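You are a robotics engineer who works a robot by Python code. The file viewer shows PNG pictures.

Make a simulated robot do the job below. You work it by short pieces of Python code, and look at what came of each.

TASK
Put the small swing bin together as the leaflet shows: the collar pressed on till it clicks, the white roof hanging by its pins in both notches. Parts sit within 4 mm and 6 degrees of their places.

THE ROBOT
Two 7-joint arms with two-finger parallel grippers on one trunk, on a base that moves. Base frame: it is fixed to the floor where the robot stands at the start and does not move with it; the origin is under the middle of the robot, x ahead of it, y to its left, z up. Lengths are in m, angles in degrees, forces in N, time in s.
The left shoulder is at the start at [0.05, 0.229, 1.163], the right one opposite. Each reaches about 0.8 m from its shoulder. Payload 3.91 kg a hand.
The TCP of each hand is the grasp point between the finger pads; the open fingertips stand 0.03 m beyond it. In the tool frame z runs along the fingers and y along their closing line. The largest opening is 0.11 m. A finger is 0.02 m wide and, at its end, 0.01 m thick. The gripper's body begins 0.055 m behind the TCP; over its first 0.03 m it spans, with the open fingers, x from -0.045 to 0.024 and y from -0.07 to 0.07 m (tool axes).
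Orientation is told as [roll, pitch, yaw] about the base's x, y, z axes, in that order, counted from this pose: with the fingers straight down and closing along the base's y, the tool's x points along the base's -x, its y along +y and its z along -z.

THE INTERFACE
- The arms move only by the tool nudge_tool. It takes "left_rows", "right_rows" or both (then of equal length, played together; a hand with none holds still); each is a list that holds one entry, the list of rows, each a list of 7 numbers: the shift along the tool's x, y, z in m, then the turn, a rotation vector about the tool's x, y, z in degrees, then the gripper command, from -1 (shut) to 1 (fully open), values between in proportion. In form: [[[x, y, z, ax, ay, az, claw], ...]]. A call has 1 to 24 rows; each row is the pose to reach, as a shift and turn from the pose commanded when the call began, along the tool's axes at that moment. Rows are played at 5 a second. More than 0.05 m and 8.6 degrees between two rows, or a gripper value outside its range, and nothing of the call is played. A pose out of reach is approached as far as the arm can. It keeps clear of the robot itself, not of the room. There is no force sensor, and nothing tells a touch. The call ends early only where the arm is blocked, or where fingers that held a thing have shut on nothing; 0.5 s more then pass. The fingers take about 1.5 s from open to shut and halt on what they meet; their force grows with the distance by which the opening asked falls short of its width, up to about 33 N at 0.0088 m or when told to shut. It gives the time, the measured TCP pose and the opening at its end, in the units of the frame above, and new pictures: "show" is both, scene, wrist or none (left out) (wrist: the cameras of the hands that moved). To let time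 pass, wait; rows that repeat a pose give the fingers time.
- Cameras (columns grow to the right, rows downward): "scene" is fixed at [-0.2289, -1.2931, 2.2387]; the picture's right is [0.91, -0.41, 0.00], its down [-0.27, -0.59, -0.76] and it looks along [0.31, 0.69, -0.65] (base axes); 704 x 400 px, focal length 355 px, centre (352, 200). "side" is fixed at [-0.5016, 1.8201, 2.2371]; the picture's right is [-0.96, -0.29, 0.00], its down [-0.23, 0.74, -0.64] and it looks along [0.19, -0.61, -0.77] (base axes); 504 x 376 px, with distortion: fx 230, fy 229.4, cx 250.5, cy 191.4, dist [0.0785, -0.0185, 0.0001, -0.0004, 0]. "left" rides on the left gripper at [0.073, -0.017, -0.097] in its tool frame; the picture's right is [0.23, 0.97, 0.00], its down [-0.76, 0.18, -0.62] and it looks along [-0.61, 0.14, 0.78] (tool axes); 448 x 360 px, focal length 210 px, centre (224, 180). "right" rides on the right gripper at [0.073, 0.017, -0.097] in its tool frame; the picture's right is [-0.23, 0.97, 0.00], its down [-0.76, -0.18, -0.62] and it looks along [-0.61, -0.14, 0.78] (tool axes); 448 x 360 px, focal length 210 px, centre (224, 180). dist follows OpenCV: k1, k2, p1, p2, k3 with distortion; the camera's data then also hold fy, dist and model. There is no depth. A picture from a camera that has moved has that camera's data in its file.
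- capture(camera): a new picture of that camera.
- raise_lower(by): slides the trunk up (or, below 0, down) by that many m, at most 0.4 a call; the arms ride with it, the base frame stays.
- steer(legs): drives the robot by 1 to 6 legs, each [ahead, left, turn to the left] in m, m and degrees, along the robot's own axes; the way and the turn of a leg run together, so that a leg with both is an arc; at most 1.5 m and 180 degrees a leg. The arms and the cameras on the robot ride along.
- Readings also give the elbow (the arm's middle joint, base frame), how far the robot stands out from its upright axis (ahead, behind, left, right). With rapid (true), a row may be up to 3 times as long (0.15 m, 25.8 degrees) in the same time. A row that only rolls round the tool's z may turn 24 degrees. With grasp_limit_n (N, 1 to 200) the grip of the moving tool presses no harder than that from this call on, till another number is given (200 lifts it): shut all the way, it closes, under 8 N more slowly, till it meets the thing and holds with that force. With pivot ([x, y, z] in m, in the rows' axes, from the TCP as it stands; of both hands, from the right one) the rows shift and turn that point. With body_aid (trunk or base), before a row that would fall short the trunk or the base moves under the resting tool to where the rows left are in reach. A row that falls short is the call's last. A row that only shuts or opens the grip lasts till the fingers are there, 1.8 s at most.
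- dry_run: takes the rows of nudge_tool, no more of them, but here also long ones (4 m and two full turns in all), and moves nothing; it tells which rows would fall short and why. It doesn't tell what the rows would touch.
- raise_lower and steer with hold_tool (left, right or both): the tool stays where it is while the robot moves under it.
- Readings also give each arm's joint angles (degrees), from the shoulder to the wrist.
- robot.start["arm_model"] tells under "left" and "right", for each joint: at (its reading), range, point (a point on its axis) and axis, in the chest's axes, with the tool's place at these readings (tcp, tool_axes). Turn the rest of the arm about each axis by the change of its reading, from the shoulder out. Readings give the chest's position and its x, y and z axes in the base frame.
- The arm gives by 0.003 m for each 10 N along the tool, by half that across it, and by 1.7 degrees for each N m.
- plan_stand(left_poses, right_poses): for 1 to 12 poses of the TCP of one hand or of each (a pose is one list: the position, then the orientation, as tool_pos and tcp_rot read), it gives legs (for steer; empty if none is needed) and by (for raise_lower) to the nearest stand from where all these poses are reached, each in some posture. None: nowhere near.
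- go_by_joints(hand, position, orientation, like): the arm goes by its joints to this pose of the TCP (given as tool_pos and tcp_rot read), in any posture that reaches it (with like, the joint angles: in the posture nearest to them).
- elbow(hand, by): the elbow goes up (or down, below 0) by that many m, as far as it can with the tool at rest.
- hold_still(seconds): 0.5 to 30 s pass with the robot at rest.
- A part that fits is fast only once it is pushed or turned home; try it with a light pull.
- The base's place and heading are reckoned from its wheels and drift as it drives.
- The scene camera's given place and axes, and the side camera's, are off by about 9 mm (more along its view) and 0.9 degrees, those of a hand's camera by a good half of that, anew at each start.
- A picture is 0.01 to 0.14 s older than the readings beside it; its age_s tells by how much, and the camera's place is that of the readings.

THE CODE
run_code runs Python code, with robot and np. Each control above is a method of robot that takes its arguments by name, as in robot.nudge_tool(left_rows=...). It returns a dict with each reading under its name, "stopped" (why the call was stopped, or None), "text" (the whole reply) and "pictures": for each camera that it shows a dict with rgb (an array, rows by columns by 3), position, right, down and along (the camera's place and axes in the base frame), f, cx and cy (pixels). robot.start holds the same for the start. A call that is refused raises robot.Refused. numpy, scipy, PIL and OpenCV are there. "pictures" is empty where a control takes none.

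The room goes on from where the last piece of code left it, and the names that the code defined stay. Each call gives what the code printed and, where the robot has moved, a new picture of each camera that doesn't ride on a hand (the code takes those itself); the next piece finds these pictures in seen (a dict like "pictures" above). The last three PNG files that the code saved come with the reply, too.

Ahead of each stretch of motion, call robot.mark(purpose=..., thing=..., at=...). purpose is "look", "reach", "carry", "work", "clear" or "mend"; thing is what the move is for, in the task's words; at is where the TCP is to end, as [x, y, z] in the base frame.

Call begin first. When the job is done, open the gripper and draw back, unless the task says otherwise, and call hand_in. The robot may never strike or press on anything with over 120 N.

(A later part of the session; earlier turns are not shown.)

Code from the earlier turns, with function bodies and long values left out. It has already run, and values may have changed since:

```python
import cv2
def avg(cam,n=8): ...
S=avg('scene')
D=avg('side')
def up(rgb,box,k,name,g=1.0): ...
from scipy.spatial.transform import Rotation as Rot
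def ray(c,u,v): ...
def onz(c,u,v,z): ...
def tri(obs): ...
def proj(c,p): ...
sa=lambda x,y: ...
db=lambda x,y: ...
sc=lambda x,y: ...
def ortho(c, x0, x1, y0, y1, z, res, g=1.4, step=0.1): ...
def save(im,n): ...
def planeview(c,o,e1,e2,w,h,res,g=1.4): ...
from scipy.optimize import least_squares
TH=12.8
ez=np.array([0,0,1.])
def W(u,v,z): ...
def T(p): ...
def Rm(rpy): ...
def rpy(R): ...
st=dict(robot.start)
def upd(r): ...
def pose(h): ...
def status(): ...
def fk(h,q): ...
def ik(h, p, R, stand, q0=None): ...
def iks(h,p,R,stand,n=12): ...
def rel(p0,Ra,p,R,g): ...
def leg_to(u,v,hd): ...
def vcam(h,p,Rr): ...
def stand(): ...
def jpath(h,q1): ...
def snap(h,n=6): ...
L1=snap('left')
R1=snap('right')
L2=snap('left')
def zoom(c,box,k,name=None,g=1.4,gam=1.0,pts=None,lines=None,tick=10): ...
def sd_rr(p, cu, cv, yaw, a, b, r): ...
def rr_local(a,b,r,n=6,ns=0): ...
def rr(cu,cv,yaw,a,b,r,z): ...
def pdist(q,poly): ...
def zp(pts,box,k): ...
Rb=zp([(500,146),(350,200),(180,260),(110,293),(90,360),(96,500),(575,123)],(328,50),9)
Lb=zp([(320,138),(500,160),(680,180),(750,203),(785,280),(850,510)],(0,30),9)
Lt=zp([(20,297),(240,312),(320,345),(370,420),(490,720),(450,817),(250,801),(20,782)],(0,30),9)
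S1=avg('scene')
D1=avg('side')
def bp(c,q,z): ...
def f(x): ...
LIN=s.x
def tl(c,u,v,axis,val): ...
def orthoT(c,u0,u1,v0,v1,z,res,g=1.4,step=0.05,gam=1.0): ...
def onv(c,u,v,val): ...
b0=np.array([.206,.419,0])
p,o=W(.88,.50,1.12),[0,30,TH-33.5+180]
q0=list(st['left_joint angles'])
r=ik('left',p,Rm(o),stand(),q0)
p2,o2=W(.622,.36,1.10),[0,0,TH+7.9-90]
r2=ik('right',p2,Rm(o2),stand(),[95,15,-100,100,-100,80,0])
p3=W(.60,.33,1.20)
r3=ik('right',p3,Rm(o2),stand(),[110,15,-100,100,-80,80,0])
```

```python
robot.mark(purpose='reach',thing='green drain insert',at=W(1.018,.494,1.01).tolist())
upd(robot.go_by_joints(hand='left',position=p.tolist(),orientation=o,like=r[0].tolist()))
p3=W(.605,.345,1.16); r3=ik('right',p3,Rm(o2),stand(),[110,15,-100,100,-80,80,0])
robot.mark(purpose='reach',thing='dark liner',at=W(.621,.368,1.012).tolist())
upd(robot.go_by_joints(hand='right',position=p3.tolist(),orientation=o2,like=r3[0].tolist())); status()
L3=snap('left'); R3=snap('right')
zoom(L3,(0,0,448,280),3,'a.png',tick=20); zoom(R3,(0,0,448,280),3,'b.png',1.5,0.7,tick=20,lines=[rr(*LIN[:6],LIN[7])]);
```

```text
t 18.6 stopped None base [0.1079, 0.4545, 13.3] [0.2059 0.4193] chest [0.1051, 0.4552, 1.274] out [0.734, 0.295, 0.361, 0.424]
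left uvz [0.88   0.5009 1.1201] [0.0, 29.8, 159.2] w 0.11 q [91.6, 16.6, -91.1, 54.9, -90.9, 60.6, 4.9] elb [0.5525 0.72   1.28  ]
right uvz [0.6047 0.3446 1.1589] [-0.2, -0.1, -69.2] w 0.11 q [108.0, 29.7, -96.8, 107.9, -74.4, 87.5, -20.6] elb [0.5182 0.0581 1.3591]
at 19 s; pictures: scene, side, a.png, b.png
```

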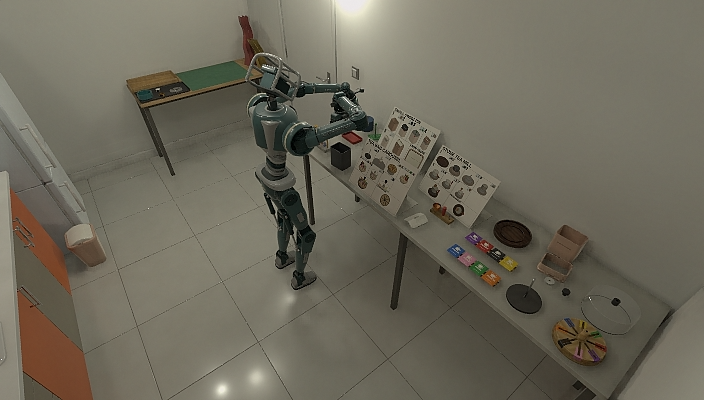

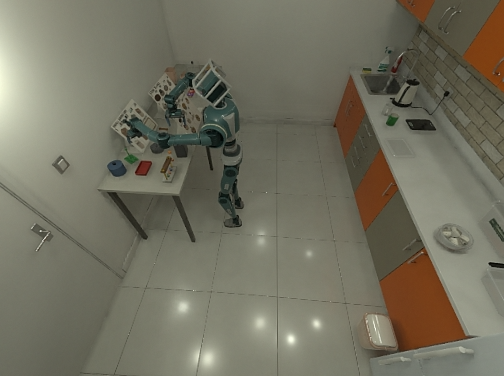

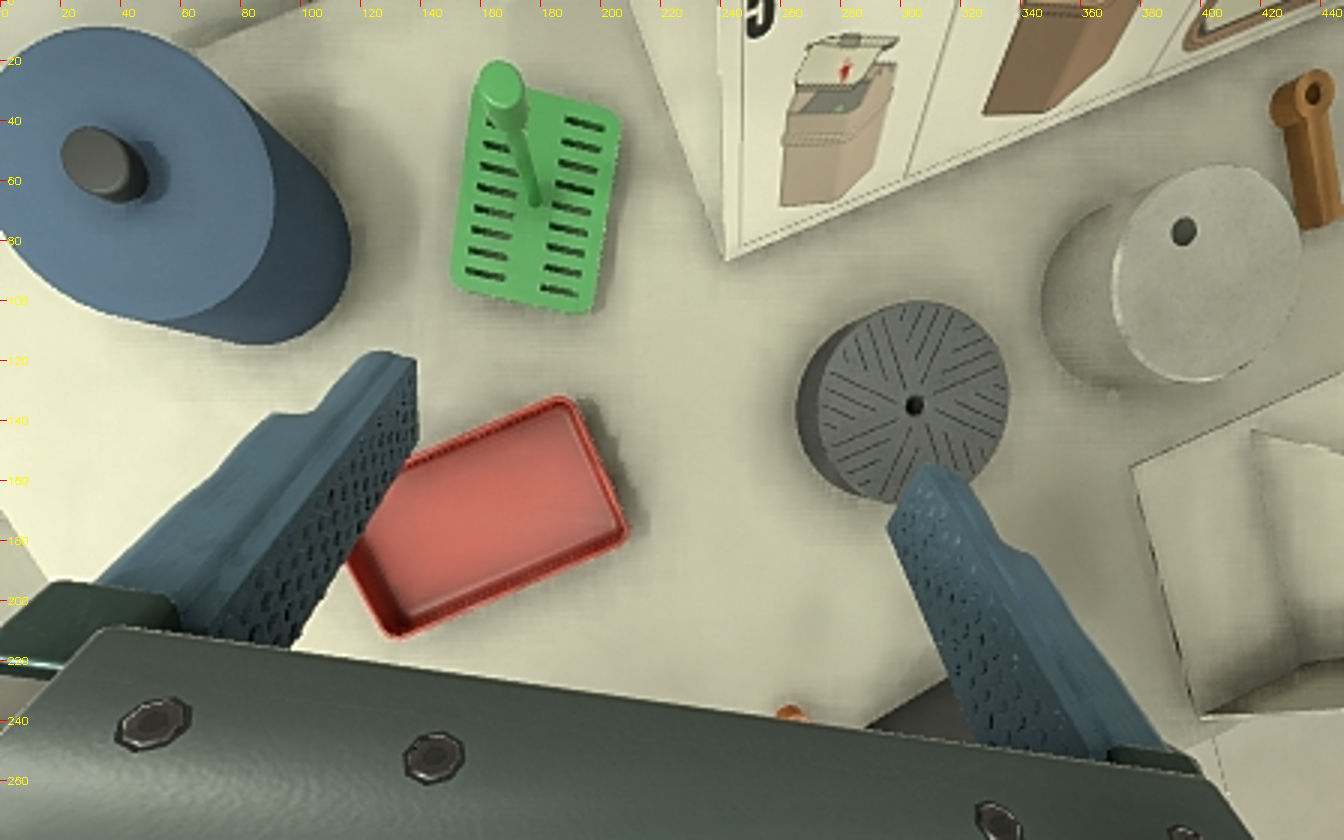

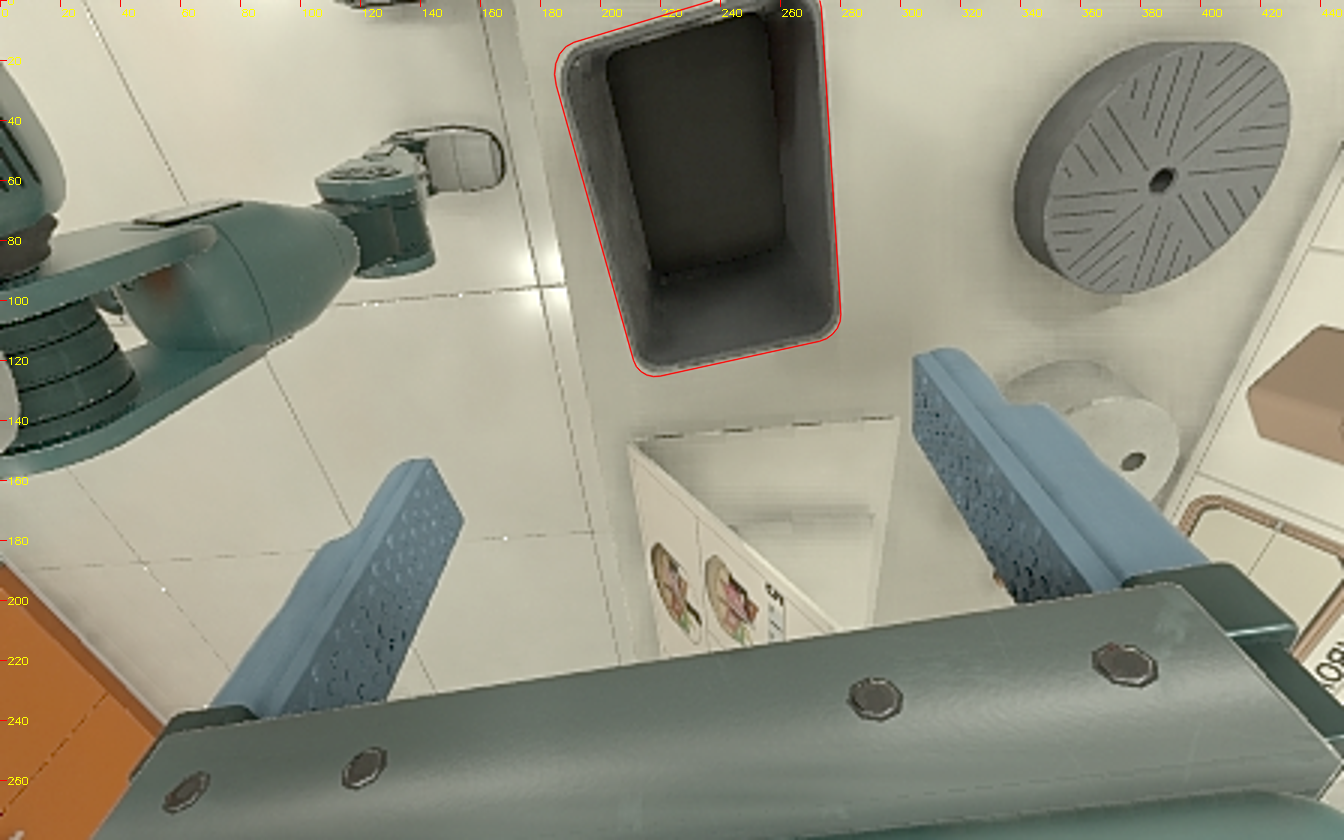

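```python
def nomcam(h):
    s=-1 if h=='left' else 1
    t=np.array([0.0732,0.0170*s,-0.097]); right=np.array([-0.2262*s,0.9741,0]); right/=np.linalg.norm(right)
    hz=np.array([-0.9741,-0.2262*s,0]); hz/=np.linalg.norm(hz); a=np.arccos(0.7825); al=hz*np.sin(a)+ez*np.cos(a)
    return t,np.c_[right,np.cross(al,right),al]
def camR(c):
    U,_,V=np.linalg.svd(np.c_[c['right'],c['down'],c['along']]); return U@V
def tool_from_cam(c):
    t,M=nomcam(c['h']); Rt=camR(c)@M.T; return c['position']-Rt@t,Rt
for c in(L1,L2,L3,R1,R3):
    p,Rt=tool_from_cam(c); print(T(p),T(c['tp']),rpy(Rt),rpy(c['tR']))
def gcmd(w): return float(np.clip(w/0.055-1,-1,1))
GR={'left':1.0,'right':1.0}
from scipy.interpolate import PchipInterpolator
def make_rows(h,wps,n=None,speed=0.12,rs=25,start=None):
    # wps: list of (p,R,g); smooth path through them
    p0,Ra=start if start is not None else pose(h)
    X=[np.r_[0,0,0,0,0,0,GR[h]]]+[np.array(rel(p0,Ra,p,Rr,GR[h] if g is None else g)) for p,Rr,g in wps]; X=np.array(X)
    d=np.array([max(np.linalg.norm(b[:3]-a[:3])/speed,np.linalg.norm(b[3:6]-a[3:6])/rs,0.02) for a,b in zip(X[:-1],X[1:])]); s=np.r_[0,np.cumsum(d)]
    if n is None: n=int(np.clip(np.ceil(s[-1]*5)+1,2,24))
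    t=np.linspace(0,1,n+1); v=np.minimum(1,np.minimum((t[1:]+t[:-1])/2,1-(t[1:]+t[:-1])/2)/0.25); e=np.cumsum(v)/v.sum()
    return PchipInterpolator(s/s[-1],X)(np.clip(e,0,1))
def play(**k):
    kw={a:b for a,b in k.items() if a not in('left','right')}
    for h in('left','right'):
        if h in k:
            rows=np.array(k[h],float); rows[:,6]=np.clip(rows[:,6],-1,1); kw[h+'_rows']=[rows.tolist()]
    r=upd(robot.nudge_tool(**kw))
    for h in('left','right'):
        if h in k: GR[h]=float(np.clip(np.array(k[h])[-1,6],-1,1))
    if r['stopped']: print('STOPPED',r['stopped'])
    ex=[l for l in r['text'].split('\n') if not any(l.startswith(x) for x in('time_s','left_','right_','trunk travel','robot x','stands','chest'))]
    if ex: print(ex)
    return r
def dry(**k): print(robot.dry_run(**{h+'_rows':[np.array(v).tolist()] for h,v in k.items()})['text'])
rows=make_rows('right',[(W(.622,.368,1.055),Rm(o2),1)])
play(right=rows); status()
R4=snap('right'); p,Rt=tool_from_cam(R4); print(T(p),rpy(Rt))
zoom(R4,(0,0,448,280),3,'b.png',1.5,0.7,tick=20,lines=[rr(*LIN[:6],LIN[7])]);
```

```text
[0.5177 0.6926 1.2499] [0.5177 0.6914 1.251 ] [ 0.0298 -0.0644 13.2557] [-0.1  0.  13.2]
[0.8405 0.3699 1.2001] [0.8406 0.3689 1.1995] [  0.1038 -35.9146 -14.9931] [  0.2 -36.1 -15.1]
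[0.8797 0.5013 1.1191] [0.88   0.5009 1.1201] [ -0.0465  29.8891 159.1798] [  0.   29.8 159.2]
[0.4885 0.0708 1.2592] [0.4888 0.0703 1.2602] [-0.016  -0.1446 13.0437] [-0.1 -0.1 13. ]
[0.6042 0.3449 1.1593] [0.6047 0.3446 1.1589] [ -0.0872  -0.1156 -69.2522] [ -0.2  -0.1 -69.2]
["right joints allow a turn about the tool's z of: [190.0, -150.0]"]
t 20.3 stopped None base [0.1079, 0.4545, 13.3] [0.2059 0.4193] chest [0.105, 0.4552, 1.274] out [0.734, 0.295, 0.361, 0.399]
left uvz [0.88   0.501  1.1202] [0.0, 29.8, 159.3] w 0.11 q [91.6, 16.6, -91.1, 54.9, -90.8, 60.6, 4.9] elb [0.5508 0.72   1.2806]
right uvz [0.6237 0.3696 1.0552] [0.2, 0.2, -69.2] w 0.11 q [96.8, 24.3, -103.3, 103.2, -86.3, 78.3, -19.7] elb [0.5429 0.0839 1.3048]
[0.6227 0.3693 1.0542] [  0.197    0.0942 -69.2818]
at 20 s; pictures: scene, side, b.png
```

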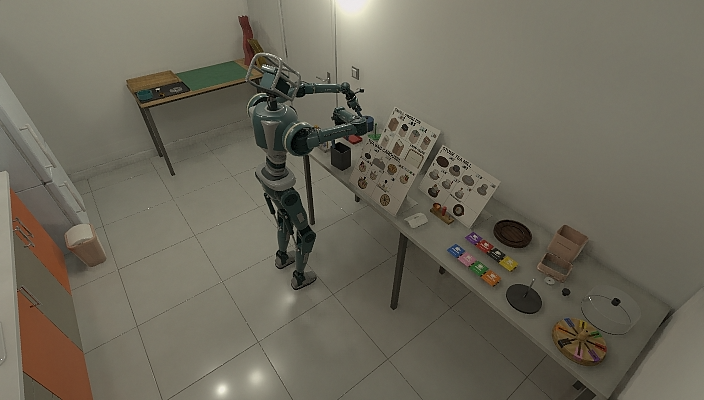

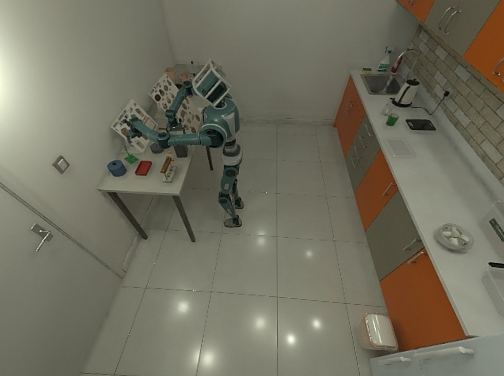

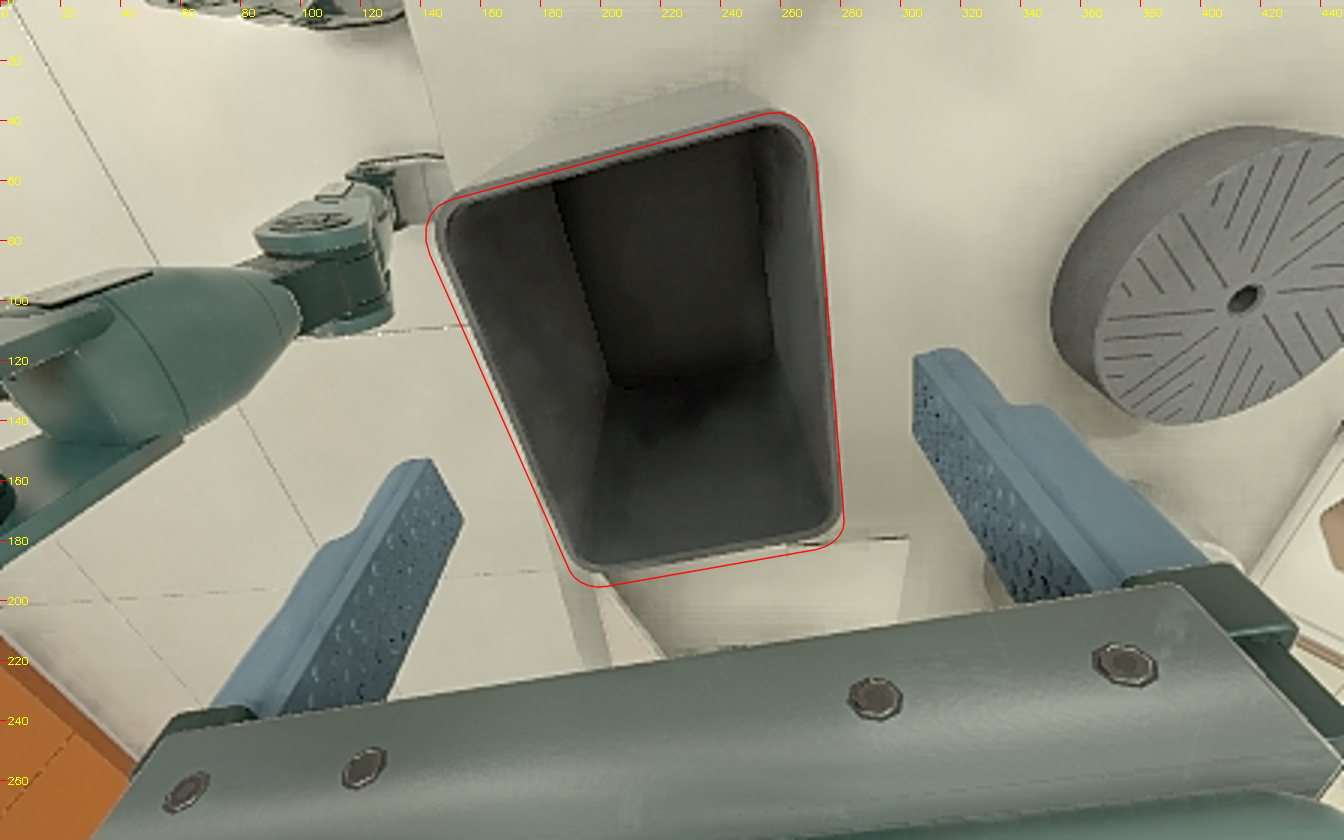

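```python
def tiles(items,name,r=10,k=14,cols=5,g=1.5,gam=0.8):
    ims=[]
    for i,(c,u,v) in enumerate(items):
        x0,y0=int(u)-r,int(v)-r
        im=zoom(c,(x0,y0,x0+2*r,y0+2*r),k,g=g,gam=gam,tick=5)
        X,Y=int((u-x0)*k),int((v-y0)*k); cv2.drawMarker(im,(X,Y),(255,0,0),cv2.MARKER_CROSS,12,1); cv2.putText(im,'#%d'%i,(2*r*k-40,2*r*k-8),0,0.5,(255,0,255),1); ims.append(im)
    while len(ims)%cols: ims.append(ims[0]*0)
    save(np.vstack([np.hstack(ims[i:i+cols]) for i in range(0,len(ims),cols)]),name)
tiles([(L3,305,135),(R3,387.5,60),(R4,415,99.5),(L3,394.5,77),(R3,378,153.7),(R1,288,81),(R3,210,147),(L3,400,240),(R3,299,139),(R4,303,179),(L3,376.5,155.5),(L3,437.7,31.5),(L2,93.5,14.6),(L2,327.1,39.2),(L3,195.2,41.5),(L2,385.7,5.8),(L3,164,77.3),(L1,118,215.3),(L3,242,86.5),(L1,106,218)],'a.png')
tiles([(L3,139,120),(L3,140,146),(L3,305,156),(L3,296,175),(L3,33,210),(R4,304.3,118.5),(R4,304.3,144),(R4,143.5,153),(R4,154.5,173),(R4,394,195),(L3,51,241.5),(L3,144.5,252.7),(L3,333,275),(L3,398,283),(L3,402,259),(R4,375.3,221.5),(R4,292,233),(R4,121.3,256),(R4,62,264),(R4,57,244.5)],'b.png')
```

```text
at 20 s; pictures: a.png, b.png
```

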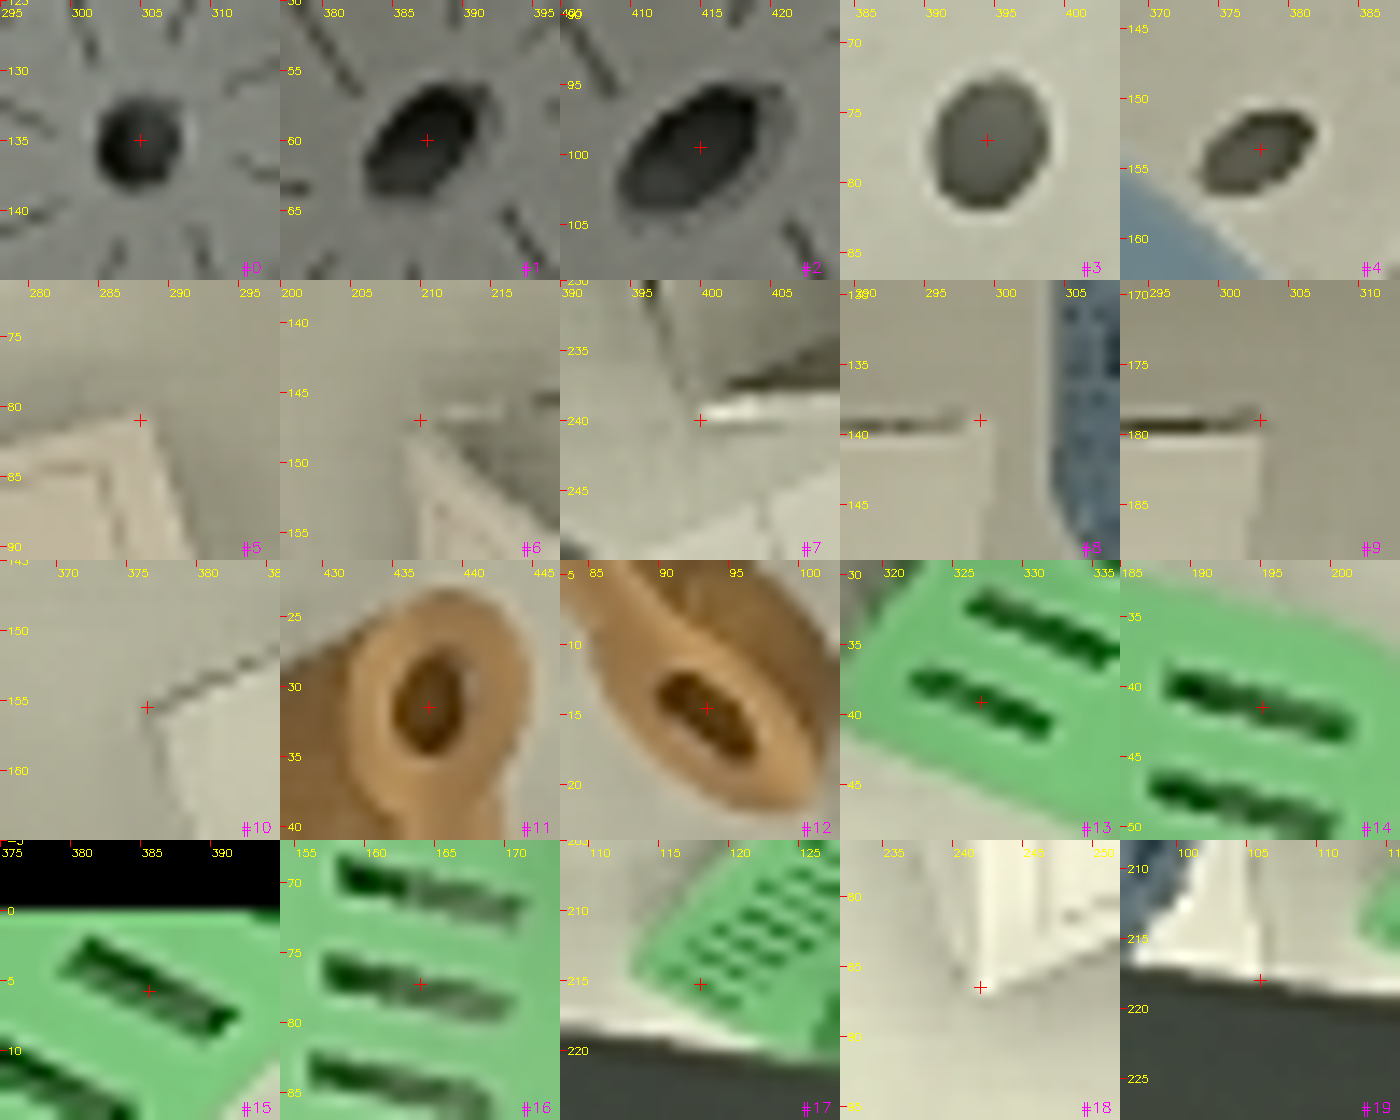

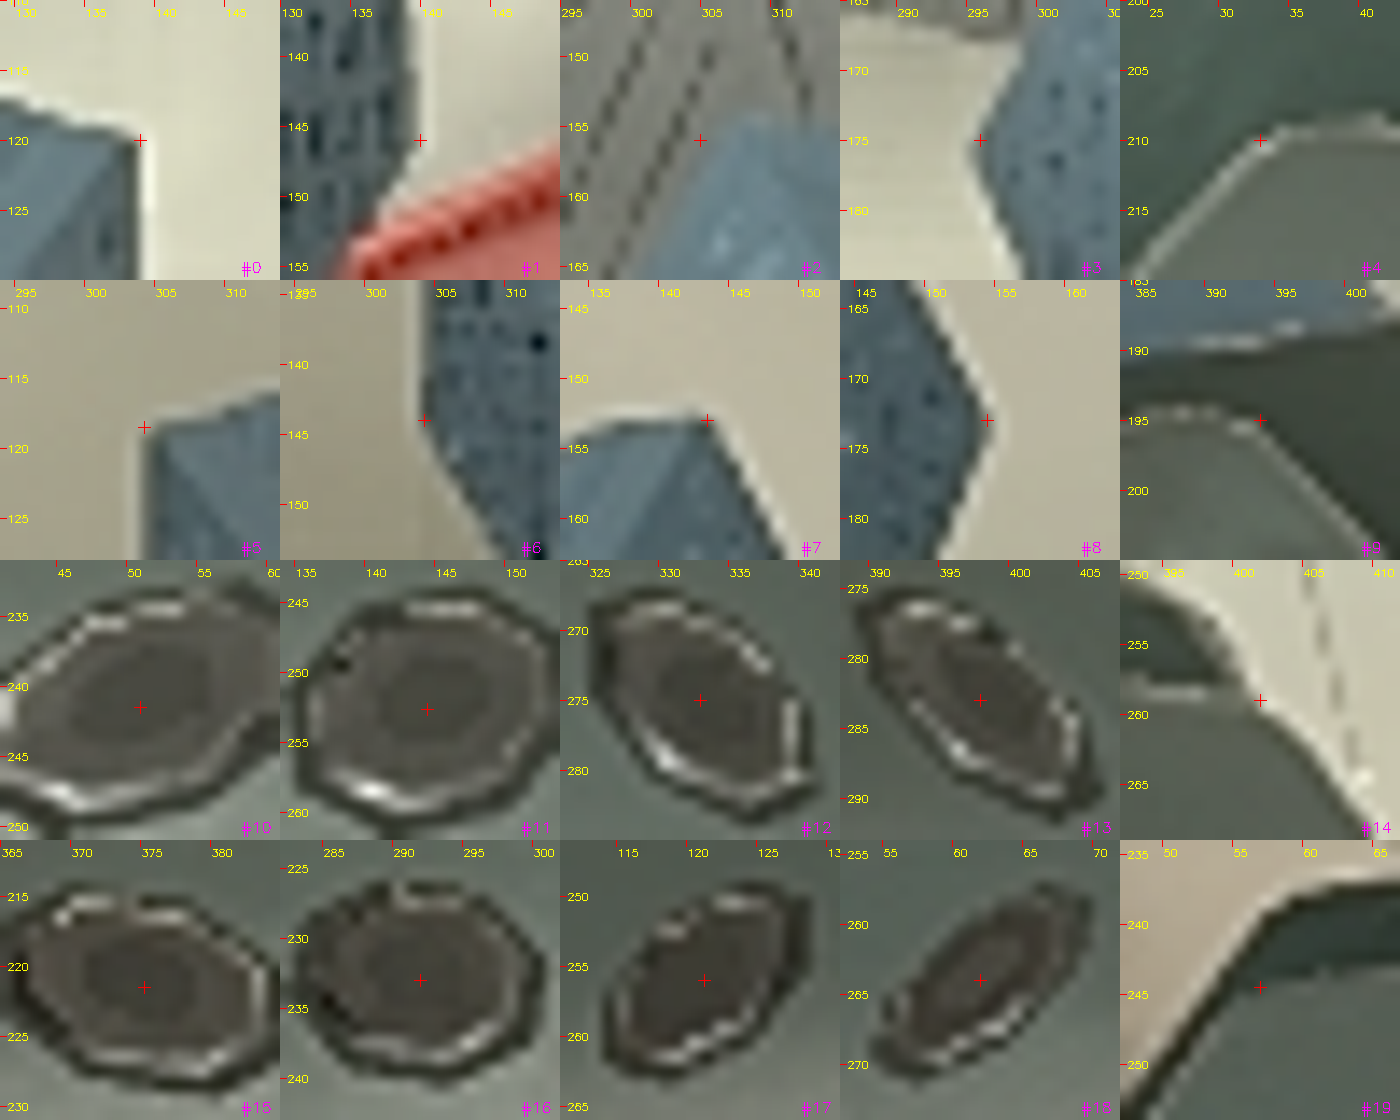

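```python
from scipy.ndimage import map_coordinates, gaussian_filter
def edges(c,poly3,rng_=5,step=4,sign=0,chan=None,thr=4,mask=None):
    # sub-pixel edge points near a projected 3D polyline; sign>0: brighter outward (away from centroid)
    im=c['rgb'].astype(float); g=im.mean(2) if chan is None else im@np.array(chan,float); g=gaussian_filter(g,0.5)
    q=proj(c,poly3); cen=q.mean(0); s=np.r_[0,np.cumsum(np.linalg.norm(np.diff(q,axis=0),axis=1))]; out=[]
    for t in np.arange(step/2,s[-1],step):
        P=lambda t:np.array([np.interp(t,s,q[:,0]),np.interp(t,s,q[:,1])]); p=P(t); d=P(t+1)-P(t-1); d/=np.linalg.norm(d); n=np.array([d[1],-d[0]]); n*=np.sign(n@(p-cen)+1e-9)
        if not(3<p[0]<g.shape[1]-3 and 3<p[1]<g.shape[0]-3): continue
        if mask is not None and not mask(*p): continue
        a=np.arange(-rng_,rng_+.01,0.125); pr=np.mean([map_coordinates(g,[(p[1]+a*n[1]+o*d[1])-.5,(p[0]+a*n[0]+o*d[0])-.5],order=1,mode='nearest') for o in(-1.5,-.5,.5,1.5)],0)
        gr=np.gradient(gaussian_filter(pr,3),a); gr=np.abs(gr) if sign==0 else gr*sign; i=gr.argmax()
        if gr[i]>thr and 0<i<len(a)-1: out.append(p+a[i]*n)
    return np.array(out)
E3=edges(R3,rr(*LIN[:6],LIN[7]),6,6,1,thr=12); E4=edges(R4,rr(*LIN[:6],LIN[7]),7,8,1,thr=12,mask=lambda u,v:v>100-(u-140)*0.38)
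def toolpose(c):
    p,Rt=tool_from_cam(c); return p,Rt
def camwith(c,cal,dp=np.zeros(6)):
    p,Rt=c['pose0']; p=p+dp[:3]*1e-3; Rt=Rot.from_rotvec(np.radians(dp[3:])).as_matrix()@Rt
    t,M=nomcam(c['h']); t=t+cal[:3]*1e-3; M=Rt@M@Rot.from_rotvec(np.radians(cal[3:])).as_matrix()
    d=dict(c); d.update(position=p+Rt@t,right=M[:,0],down=M[:,1],along=M[:,2]); return d
V=dict(L1=L1,L2=L2,L3=L3,R1=R1,R3=R3,R4=R4)
for c in V.values(): c['pose0']=toolpose(c)
PT=[[('L3',304.8,135.2),('R3',387.6,60.3),('R4',415,100)],[('L3',394.7,77.2),('R3',377.8,153.8)],[('R1',288.4,80.7),('R3',208.7,148),('L3',400.3,240.3)],[('R3',300,139.3),('R4',303.4,179.3),('L3',376.6,155.7)],[('L3',437.7,31.3),('L2',93.3,15.2)],[('L2',327.1,39.2),('L3',195,41.5),('L1',118,215.3)],[('L2',385.6,5.7),('L3',163.9,77.6)],[('L2',356.6,20.3),('L1',130.2,212.4),('L3',178,67)]]
FT={'left':[((138.9,119.8),1,-1),((139.7,146),-1,-1),((307,154.5),1,1),((295.5,175.3),-1,1)],'right':[((304.2,118.7),1,1),((304.1,144.3),-1,1),((143.6,152.7),1,-1),((155,173.5),-1,-1)]}
SC={'left':[((51,240.8),0,-1),((144.5,252.3),1,-1),((333.2,275),1,1),((398.4,282.6),0,1)],'right':[((375.3,221.4),0,1),((292,232.6),1,1),((121.3,255.8),1,-1),((62.2,263.6),0,-1)]}
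I3=dict(f=209.8,cx=224.,cy=180.,pose0=(np.zeros(3),np.eye(3)))
def fing_res(cal,fp):
    out=[]
    for h in cal:
        c=camwith(dict(I3,h=h),cal[h])
        for q,sx,sy in FT[h]: out+=list((proj(c,np.array([sx*fp[0],sy*fp[1],fp[2]])*1e-3)[0]-q)/0.4)
        for q,i,sy in SC[h]: out+=list((proj(c,np.array([fp[3],sy*fp[4+i],fp[6]])*1e-3)[0]-q)/0.4)
        out+=list(cal[h][:3]/3)+list(cal[h][3:]/0.4)
    return out+[(fp[1]-55)/0.4,(fp[2]-30)/0.6,(fp[3]-24)/2]
names=list(V)
def unpack(x): return {'left':x[:6],'right':x[6:12]},x[12:19],x[19:27]*[1e-3,1e-3,1,1e-3,1e-3,1e-3,1e-3,1e-3],x[27:63].reshape(6,6),x[63:].reshape(-1,3)*1e-3
def F(x):
    cal,fp,l,dp,P=unpack(x); out=fing_res(cal,fp)
    C={n:camwith(V[n],cal[V[n]['h']],dp[i]) for i,n in enumerate(names)}
    out+=list((dp/[.6,.6,.6,.1,.1,.1]).ravel())
    for p,obs in zip(P,PT):
        for n,u,v in obs: out+=list((proj(C[n],p)[0]-[u,v])/0.4)
    for n,q,z,sg in(('R1',Rb,l[6],1.0),('R1',Rt,l[7],.8),('L1',Lb,l[6],1.),('L1',Lt,l[7],.8),('R3',E3,l[7],1.2),('R4',E4,l[7],.8)): out+=list(sd_rr(bp(C[n],q,z),*l[:6])*1000/sg)
    return np.array(out)
x0=np.r_[np.zeros(12),[9,55,30,24,50,30,-62],LIN/[1e-3,1e-3,1,1e-3,1e-3,1e-3,1e-3,1e-3],np.zeros(36),np.concatenate([tri([(V[n],u,v) for n,u,v in o])[0] for o in PT])*1e3]
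s=least_squares(F,x0,loss='soft_l1'); cal,fp,l,dp,P=unpack(s.x); sdv=np.sqrt(np.diag(np.linalg.inv(s.jac.T@s.jac)))
print(cal,fp,l,dp,T(P),sep='\n'); print(sdv[:27].round(2)); print(np.sqrt(np.mean(s.fun**2)),s.fun.round(1))
```

```text
Traceback (most recent call last):
  File "code23", line 47, in <module>
    s=least_squares(F,x0,loss='soft_l1'); cal,fp,l,dp,P=unpack(s.x); sdv=np.sqrt(np.diag(np.linalg.inv(s.jac.T@s.jac)))
  File "code23", line 44, in F
    for n,q,z,sg in(('R1',Rb,l[6],1.0),('R1',Rt,l[7],.8),('L1',Lb,l[6],1.),('L1',Lt,l[7],.8),('R3',E3,l[7],1.2),('R4',E4,l[7],.8)): out+=list(sd_rr(bp(C[n],q,z),*l[:6])*1000/sg)
                                                                                                                                                    ~~^^^^^^^^^^
  File "code13", line 2, in bp
    def bp(c,q,z): return T(np.array([onz(c,u,v,z) for u,v in np.atleast_2d(q)]))
                                                       ^^^
ValueError: too many values to unpack (expected 2)
at 20 s; pictures: none, as the robot has not moved
```

```python
Rt=zp([(470,452),(750,362),(1020,271),(412,485),(391,560),(379,800),(450,838),(700,767),(900,714),(1025,580),(1070,420)],(328,50),9)
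s=least_squares(F,x0); s=least_squares(F,s.x,loss='soft_l1',max_nfev=30); cal,fp,l,dp,P=unpack(s.x); sdv=np.sqrt(np.diag(np.linalg.inv(s.jac.T@s.jac)))
print(cal,fp,l,dp,T(P),sep='\n'); print(sdv[:27].round(2)); print(np.sqrt(np.mean(s.fun**2)),s.fun.round(1))
BA1=s
```

```text
{'left': array([-1.4272,  0.3709,  4.137 , -0.5289, -0.2246,  0.2084]), 'right': array([-1.288 ,  1.0953, -3.0498,  0.3023, -0.1581, -0.1475])}
[  9.3792  55.8629  29.9204  22.9691  46.2032  25.3737 -64.3569]
[0.6225 0.3691 7.6051 0.0579 0.0439 0.0119 0.8605 0.9977]
[[-0.0321 -0.186   0.1346 -0.0328 -0.0415  0.0059]
 [ 0.0865 -0.1588 -0.2597  0.0008  0.0072 -0.0508]
 [-0.1646  0.1582  0.0632 -0.0115  0.0195  0.0475]
 [-0.0378 -0.1263  0.055  -0.0186  0.0525 -0.0094]
 [ 0.071   0.6243 -0.3776  0.0316  0.0058 -0.0342]
 [ 0.073  -0.1339  0.3604 -0.0194 -0.0421  0.0095]]
[[0.85   0.3435 0.8994]
 [0.8813 0.1876 0.9167]
 [0.5581 0.1988 0.8636]
 [0.7511 0.2002 0.859 ]
 [0.9231 0.044  0.8697]
 [1.0503 0.4515 0.8721]
 [1.0101 0.5238 0.8721]
 [1.0262 0.4913 0.8706]]
[0.71 0.3  0.96 0.13 0.09 0.07 0.73 0.34 1.02 0.14 0.11 0.08 0.14 0.43
 0.59 0.53 0.6  0.34 0.86 0.43 0.58 0.22 0.27 0.19 0.82 1.66 1.22]
1.1684710573691972 [ 0.3 -0.1  0.2  0.1  0.5 -0.5 -0.2  0.3 -0.1 -0.  -0.  -0.4  0.3  0.
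 -0.5  0.6 -0.5  0.1  1.4 -1.3 -0.6  0.5  0.1  0.6  0.1  0.2  0.6  0.1
 -0.2 -0.5 -0.1 -0.7 -0.2 -0.2  0.2  0.1 -0.2  0.9 -0.4  0.4 -1.   0.8
 -0.4 -0.4  2.2 -0.1 -0.5 -0.1 -0.3  0.2 -0.3 -0.4  0.1  0.1 -0.3 -0.4
  0.   0.1 -0.5 -0.3  0.3  0.1 -0.1  0.2  0.5 -0.1 -0.2  0.1 -0.2  0.5
 -0.1  0.1  1.  -0.6  0.3  0.1 -0.3  0.1 -0.2  0.6 -0.2 -0.4  0.1 -0.1
 -0.  -0.6  0.1  0.4 -0.  -0.3  0.2  0.2  0.6 -0.  -0.3  0.3 -0.4  0.3
 -0.1 -0.1 -0.4 -0.   0.5 -0.1 -0.1  0.2 -0.2  0.3 -0.4  0.1 -0.4  0.2
 -0.2  0.3  0.6 -1.4  0.3 -1.3 16.9  0.4 -0.   0.1 -0.2  0.4 -0.4 -0.3
 -0.5 -0.5 -0.1  0.3 -0.  -0.5 -0.1 -0.2  0.7  0.9 -0.1 -0.9 -0.6 -0.7
  0.4  0.   0.2  0.5  0.1  0.   0.7 -0.   0.3 -2.  -0.5  0.1  0.5 -0.6
 -0.5 -0.   0.4 -0.1 -0.1 -0.1 -0.2 -0.1 -0.1 -0.2 -0.1 -0.1  0.1  0.2
  0.2  0.2  0.2  0.2  0.1  0.1  0.2  0.1  0.1  0.  -0.   0.1  0.  -0.
 -0.1  0.1 -1.8  0.1  0.2  0.2  0.3  0.1  0.1  0.2  0.2  0.1 -0.1 -0.
  0.3 -0.2  0.   0.2 -0.1  0.2 -0.1 -0.1  0.1 -0.2 -0.   0.2 -0.2  0.
  0.1 -0.1  0.2  0.2  0.1  0.1  0.1 -0.  -0.   0.   0.3  0.   0.  -0.1
 -0.3 -0.4 -0.6 -0.1  0.  -0.  -0.3 -0.1 -0.3  0.8  3.9 -0.1 -0.1  0.2
  0.2 -0.1  0.2 -0.1  0.2  0.1 -0.1  0.1 -0.2  0.2 -0.   0.2  0.  -0.2]
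at 20 s; pictures: none, as the robot has not moved
```

```python
PT.pop(4)
def fing_res(cal,fp):
    out=[]
    for h in cal:
        c=camwith(dict(I3,h=h),cal[h])
        for q,sx,sy in FT[h]: out+=list((proj(c,np.array([sx*fp[0],sy*fp[1],fp[2]])*1e-3)[0]-q)/0.4)
        for q,i,sy in SC[h]: out+=list((proj(c,np.array([fp[3],sy*fp[4+i],fp[6]])*1e-3)[0]-q)/0.4)
        out+=list(cal[h][:3]/3)+list(cal[h][3:]/0.4)
    return out+[(fp[1]-55.3)/1.0,(fp[2]-30)/0.6,(fp[3]-24)/2]
x0=np.delete(s.x,[63+12,63+13,63+14])
s=least_squares(F,x0,loss='soft_l1',max_nfev=30); cal,fp,l,dp,P=unpack(s.x); print(cal,fp,l,T(P),sep='\n'); BA1=s; CAL=cal; LIN=l
def snap(h,n=6):
    c=avg(h,n); c['h']=h; c['w']=st[h+'_gripper_width']; p,Rr=tool_from_cam(c); p=(p+pose(h)[0])/2
    c['pose0']=(p,Rr); c['tp'],c['tR']=p,Rr; return camwith(c,CAL[h])
oL=[0,0,TH+LIN[2]-90]; pg=W(LIN[0],LIN[1],LIN[7]+0.013)
rows=make_rows('right',[(pg,Rm(oL),gcmd(0.104))],speed=0.07)
rows=np.vstack([rows,np.r_[rows[-1,:6],-1]])
play(right=rows,grasp_limit_n=22); status()
R5=snap('right'); zoom(R5,(0,0,448,280),3,'b.png',1.5,0.7,tick=20,lines=[rr(*LIN[:6],LIN[7]),rr(*LIN[:6],LIN[6])]);
```

```text
{'left': array([-0.9133,  0.2395,  3.6913, -0.6045, -0.2217,  0.1926]), 'right': array([-0.7891,  1.2285, -3.5661,  0.254 , -0.1618, -0.1438])}
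[  9.4322  56.1729  30.0198  23.1287  46.504   25.541  -64.6851]
[0.6224 0.3693 7.6013 0.0579 0.0439 0.0118 0.861  0.9982]
[[0.8499 0.3438 0.9   ]
 [0.8812 0.1879 0.9172]
 [0.558  0.199  0.8643]
 [0.751  0.2005 0.8596]
 [1.05   0.4516 0.8729]
 [1.0102 0.5239 0.8722]
 [1.026  0.4914 0.8713]]
["right joints allow a turn about the tool's z of: [190.0, -150.0]"]
t 22.7 stopped None base [0.1079, 0.4545, 13.3] [0.2059 0.4193] chest [0.1027, 0.4544, 1.2758] out [0.734, 0.295, 0.361, 0.396]
left uvz [0.8801 0.5011 1.1202] [0.1, 29.8, 159.3] w 0.11 q [91.5, 16.6, -91.2, 54.9, -90.9, 60.5, 4.9] elb [0.5506 0.7255 1.2804]
right uvz [0.622  0.3686 1.0129] [0.1, 0.0, -69.7] w 0.087 q [93.2, 23.2, -107.0, 102.1, -90.4, 73.9, -18.7] elb [0.5475 0.0911 1.2826]
at 23 s; pictures: scene, side, b.png
```

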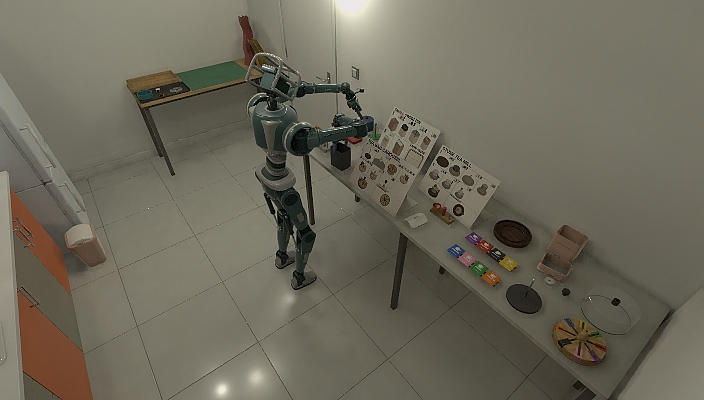

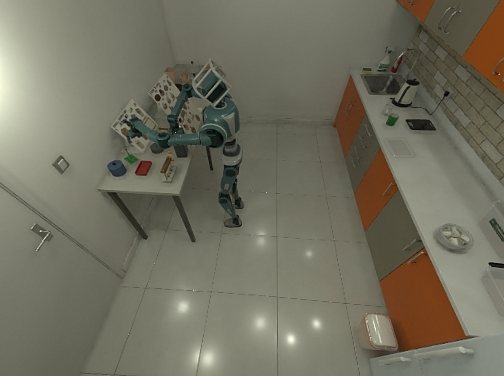

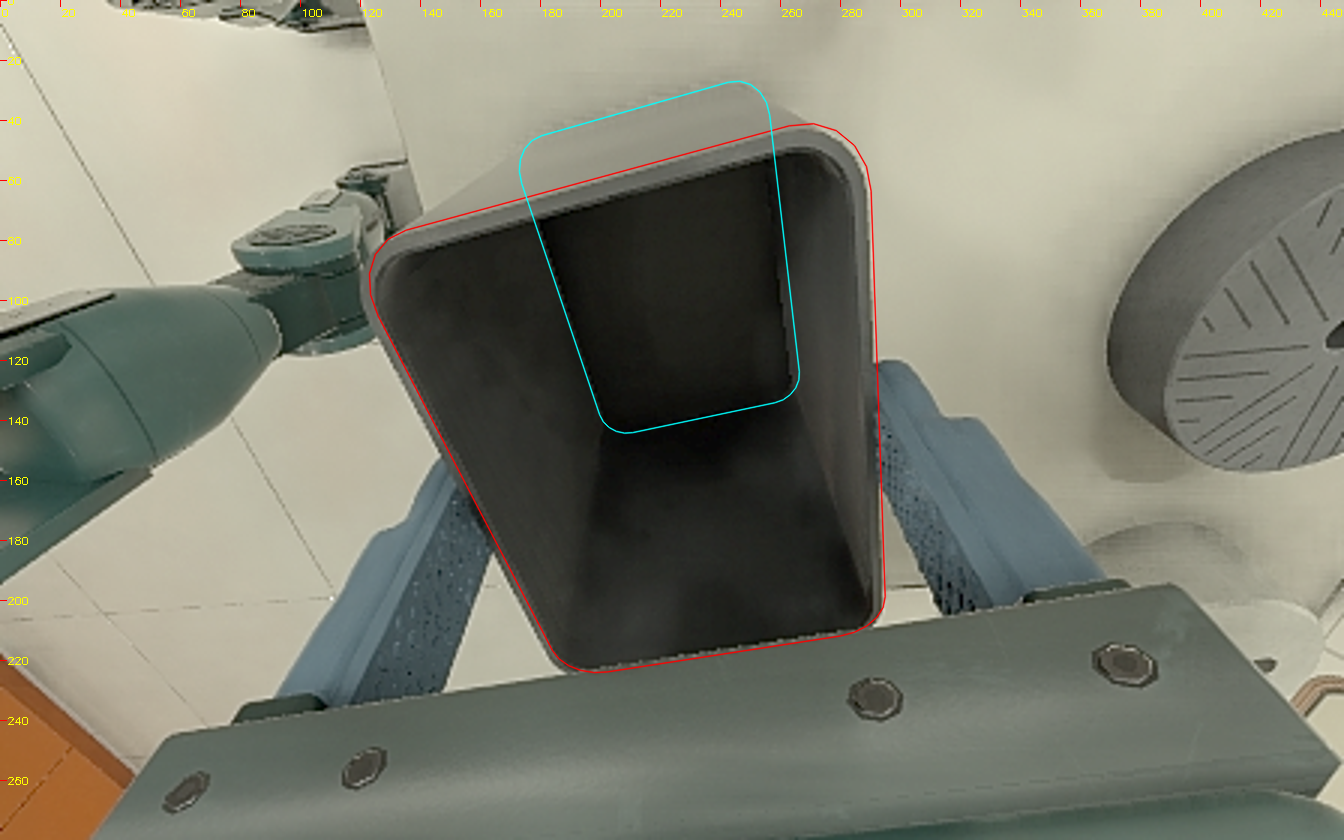

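```python
robot.mark(purpose='carry',thing='dark liner',at=W(.565,.345,1.17).tolist())
rows=make_rows('right',[(W(LIN[0],LIN[1],1.05),Rm(oL),-1),(W(.565,.345,1.17),Rm([0,0,TH-98]),-1)],speed=0.14)
play(right=rows); status()
R6=snap('right')
save(np.hstack([zoom(R5,(100,0,340,260),3,g=1.5,gam=.7,tick=20),zoom(R6,(100,0,340,260),3,g=1.5,gam=.7,tick=20)]),'a.png')
C={n:camwith(V[n],CAL[V[n]['h']],dp[i]) for i,n in enumerate(names)}
p=tri([(C['L2'],359.6,79.4),(C['L3'],167,28.5)]); print(T(p[0]),p[1])
zt=p[0][2]
save(np.hstack([orthoT(C['L3'],.94,1.11,.41,.58,.872,0.00025,step=.01),orthoT(C['L3'],.99,1.058,.46,.528,zt,0.0001,step=.01)[:680]]),'b.png')
```

```text
["right joints allow a turn about the tool's z of: [200.0, -170.0]"]
t 24.7 stopped None base [0.1079, 0.4545, 13.3] [0.2059 0.4193] chest [0.1032, 0.4555, 1.2745] out [0.735, 0.295, 0.361, 0.43]
left uvz [0.8801 0.5012 1.1201] [0.1, 29.8, 159.3] w 0.11 q [91.6, 16.6, -91.1, 54.8, -90.8, 60.6, 4.9] elb [0.5514 0.7212 1.2816]
right uvz [0.5642 0.3465 1.1705] [0.1, -0.4, -85.4] w 0.087 q [111.0, 30.9, -96.1, 115.7, -71.6, 87.1, 1.7] elb [0.5145 0.0526 1.3712]
[1.0254 0.4911 0.986 ] [0.0003, 0.0003]
Traceback (most recent call last):
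  File "code26", line 10, in <module>
    save(np.hstack([orthoT(C['L3'],.94,1.11,.41,.58,.872,0.00025,step=.01),orthoT(C['L3'],.99,1.058,.46,.528,zt,0.0001,step=.01)[:680]]),'b.png')
         ~~~~~~~~~^^^^^^^^^^^^^^^^^^^^^^^^^^^^^^^^^^^^^^^^^^^^^^^^^^^^^^^^^^^^^^^^^^^^^^^^^^^^^^^^^^^^^^^^^^^^^^^^^^^^^^^^^^^^^^^^^^^^^^
ValueError: all the input array dimensions except for the concatenation axis must match exactly, but along dimension 0, the array at index 0 has size 681 and the array at index 1 has size 680
at 25 s; pictures: scene, side, a.png
```

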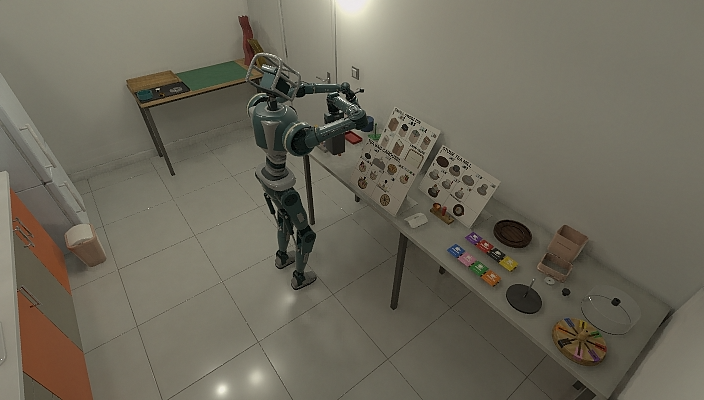

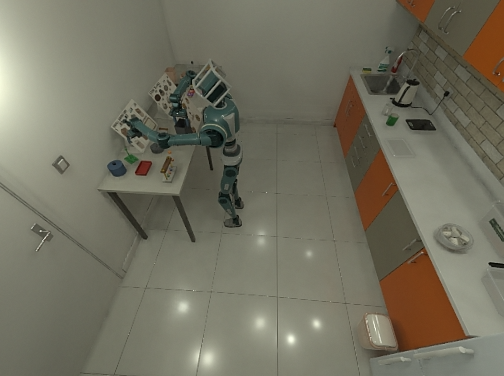

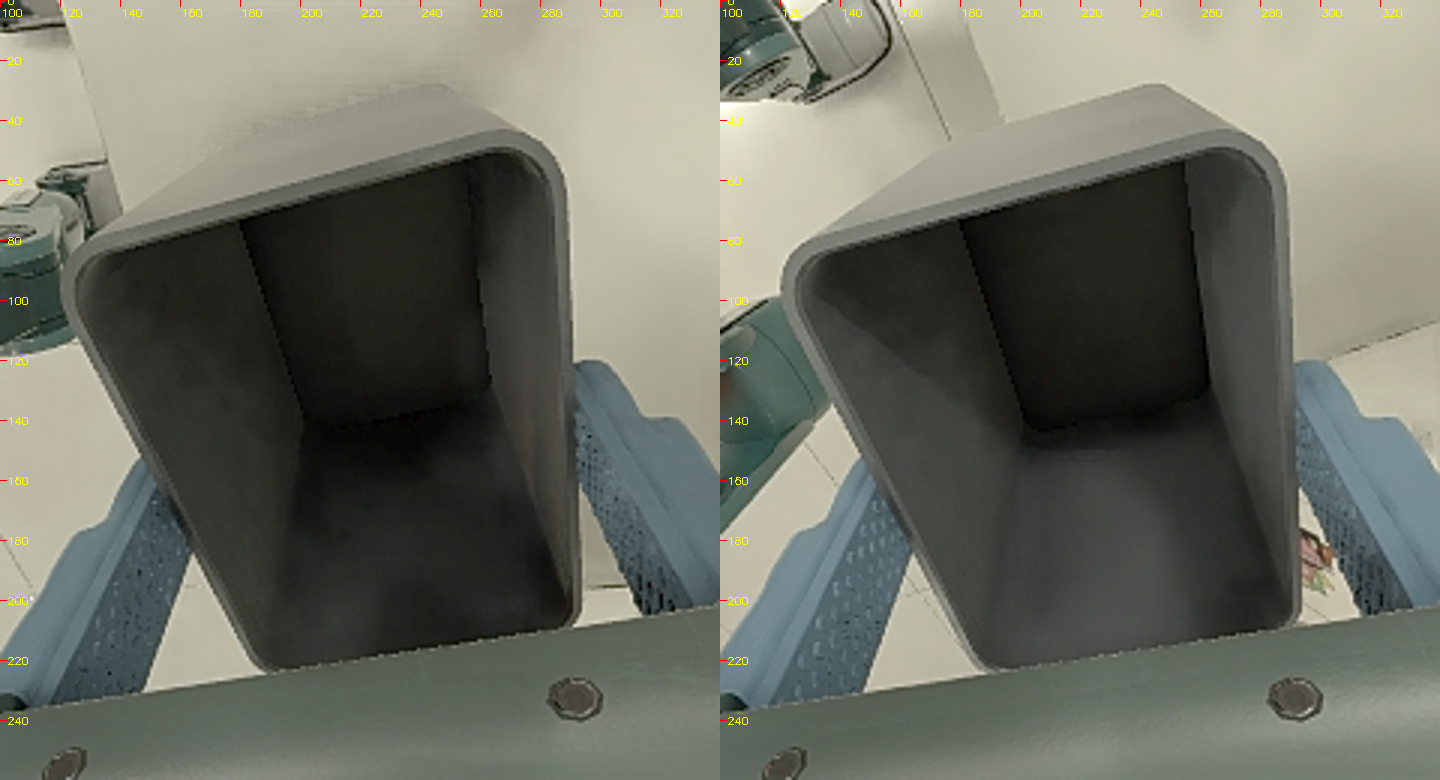

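```python
def hs(*ims):
    h=max(i.shape[0] for i in ims); return np.hstack([np.pad(i,((0,h-i.shape[0]),(0,0),(0,0))) for i in ims])
save(hs(orthoT(C['L3'],.94,1.11,.41,.58,.872,0.00025,step=.01),orthoT(C['L3'],.99,1.058,.46,.528,zt,0.0001,step=.01)),'b.png')
g0=[1.026,.4914,-33.5+90,.053,.038,.008]
Eg=edges(C['L3'],rr(*g0,.872),6,4,1,chan=[1,-1,0],thr=4,mask=lambda u,v:not(u<180 and v<42))
s=least_squares(lambda x:sd_rr(bp(C['L3'],Eg,.872),*x)*1000,g0,x_scale=[1e-3,1e-3,1,1e-3,1e-3,1e-3],loss='soft_l1'); print(s.x,s.fun.std()); GRN=s.x
print(onv(C['L2'],359.3,68.5,.4912))
zoom(C['L2'],(335,50,385,95),16,'a.png',lines=[rr(1.0255,.4912,GRN[2],.009,.006,.006,z) for z in(.986,.970)]);
for b in(.33,.35,.37): print(ik('left',W(1.0255,.4912,.995),Rm([0,30,TH+GRN[2]+90]),(b,.419,13.3,1.274),st['left_joint angles']))
```

```text
[ 1.0256  0.4913 56.7718  0.0524  0.0382  0.0102] 0.12601617928790498
[1.0256 0.4912 0.9667]
(array([ 79.,   8., -92.,  39., -92.,  49.,  -4.]), 0.0, 0.589, array([0.6819, 0.6755, 1.216 ]))
(array([ 80.,  13., -95.,  50., -95.,  49.,   5.]), 0.0, 0.57, array([0.6989, 0.7035, 1.2201]))
(array([ 81.,  17., -96.,  59., -99.,  48.,  12.]), 0.0, 0.55, array([0.7149, 0.7246, 1.2236]))
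at 25 s; pictures: b.png, a.png
```

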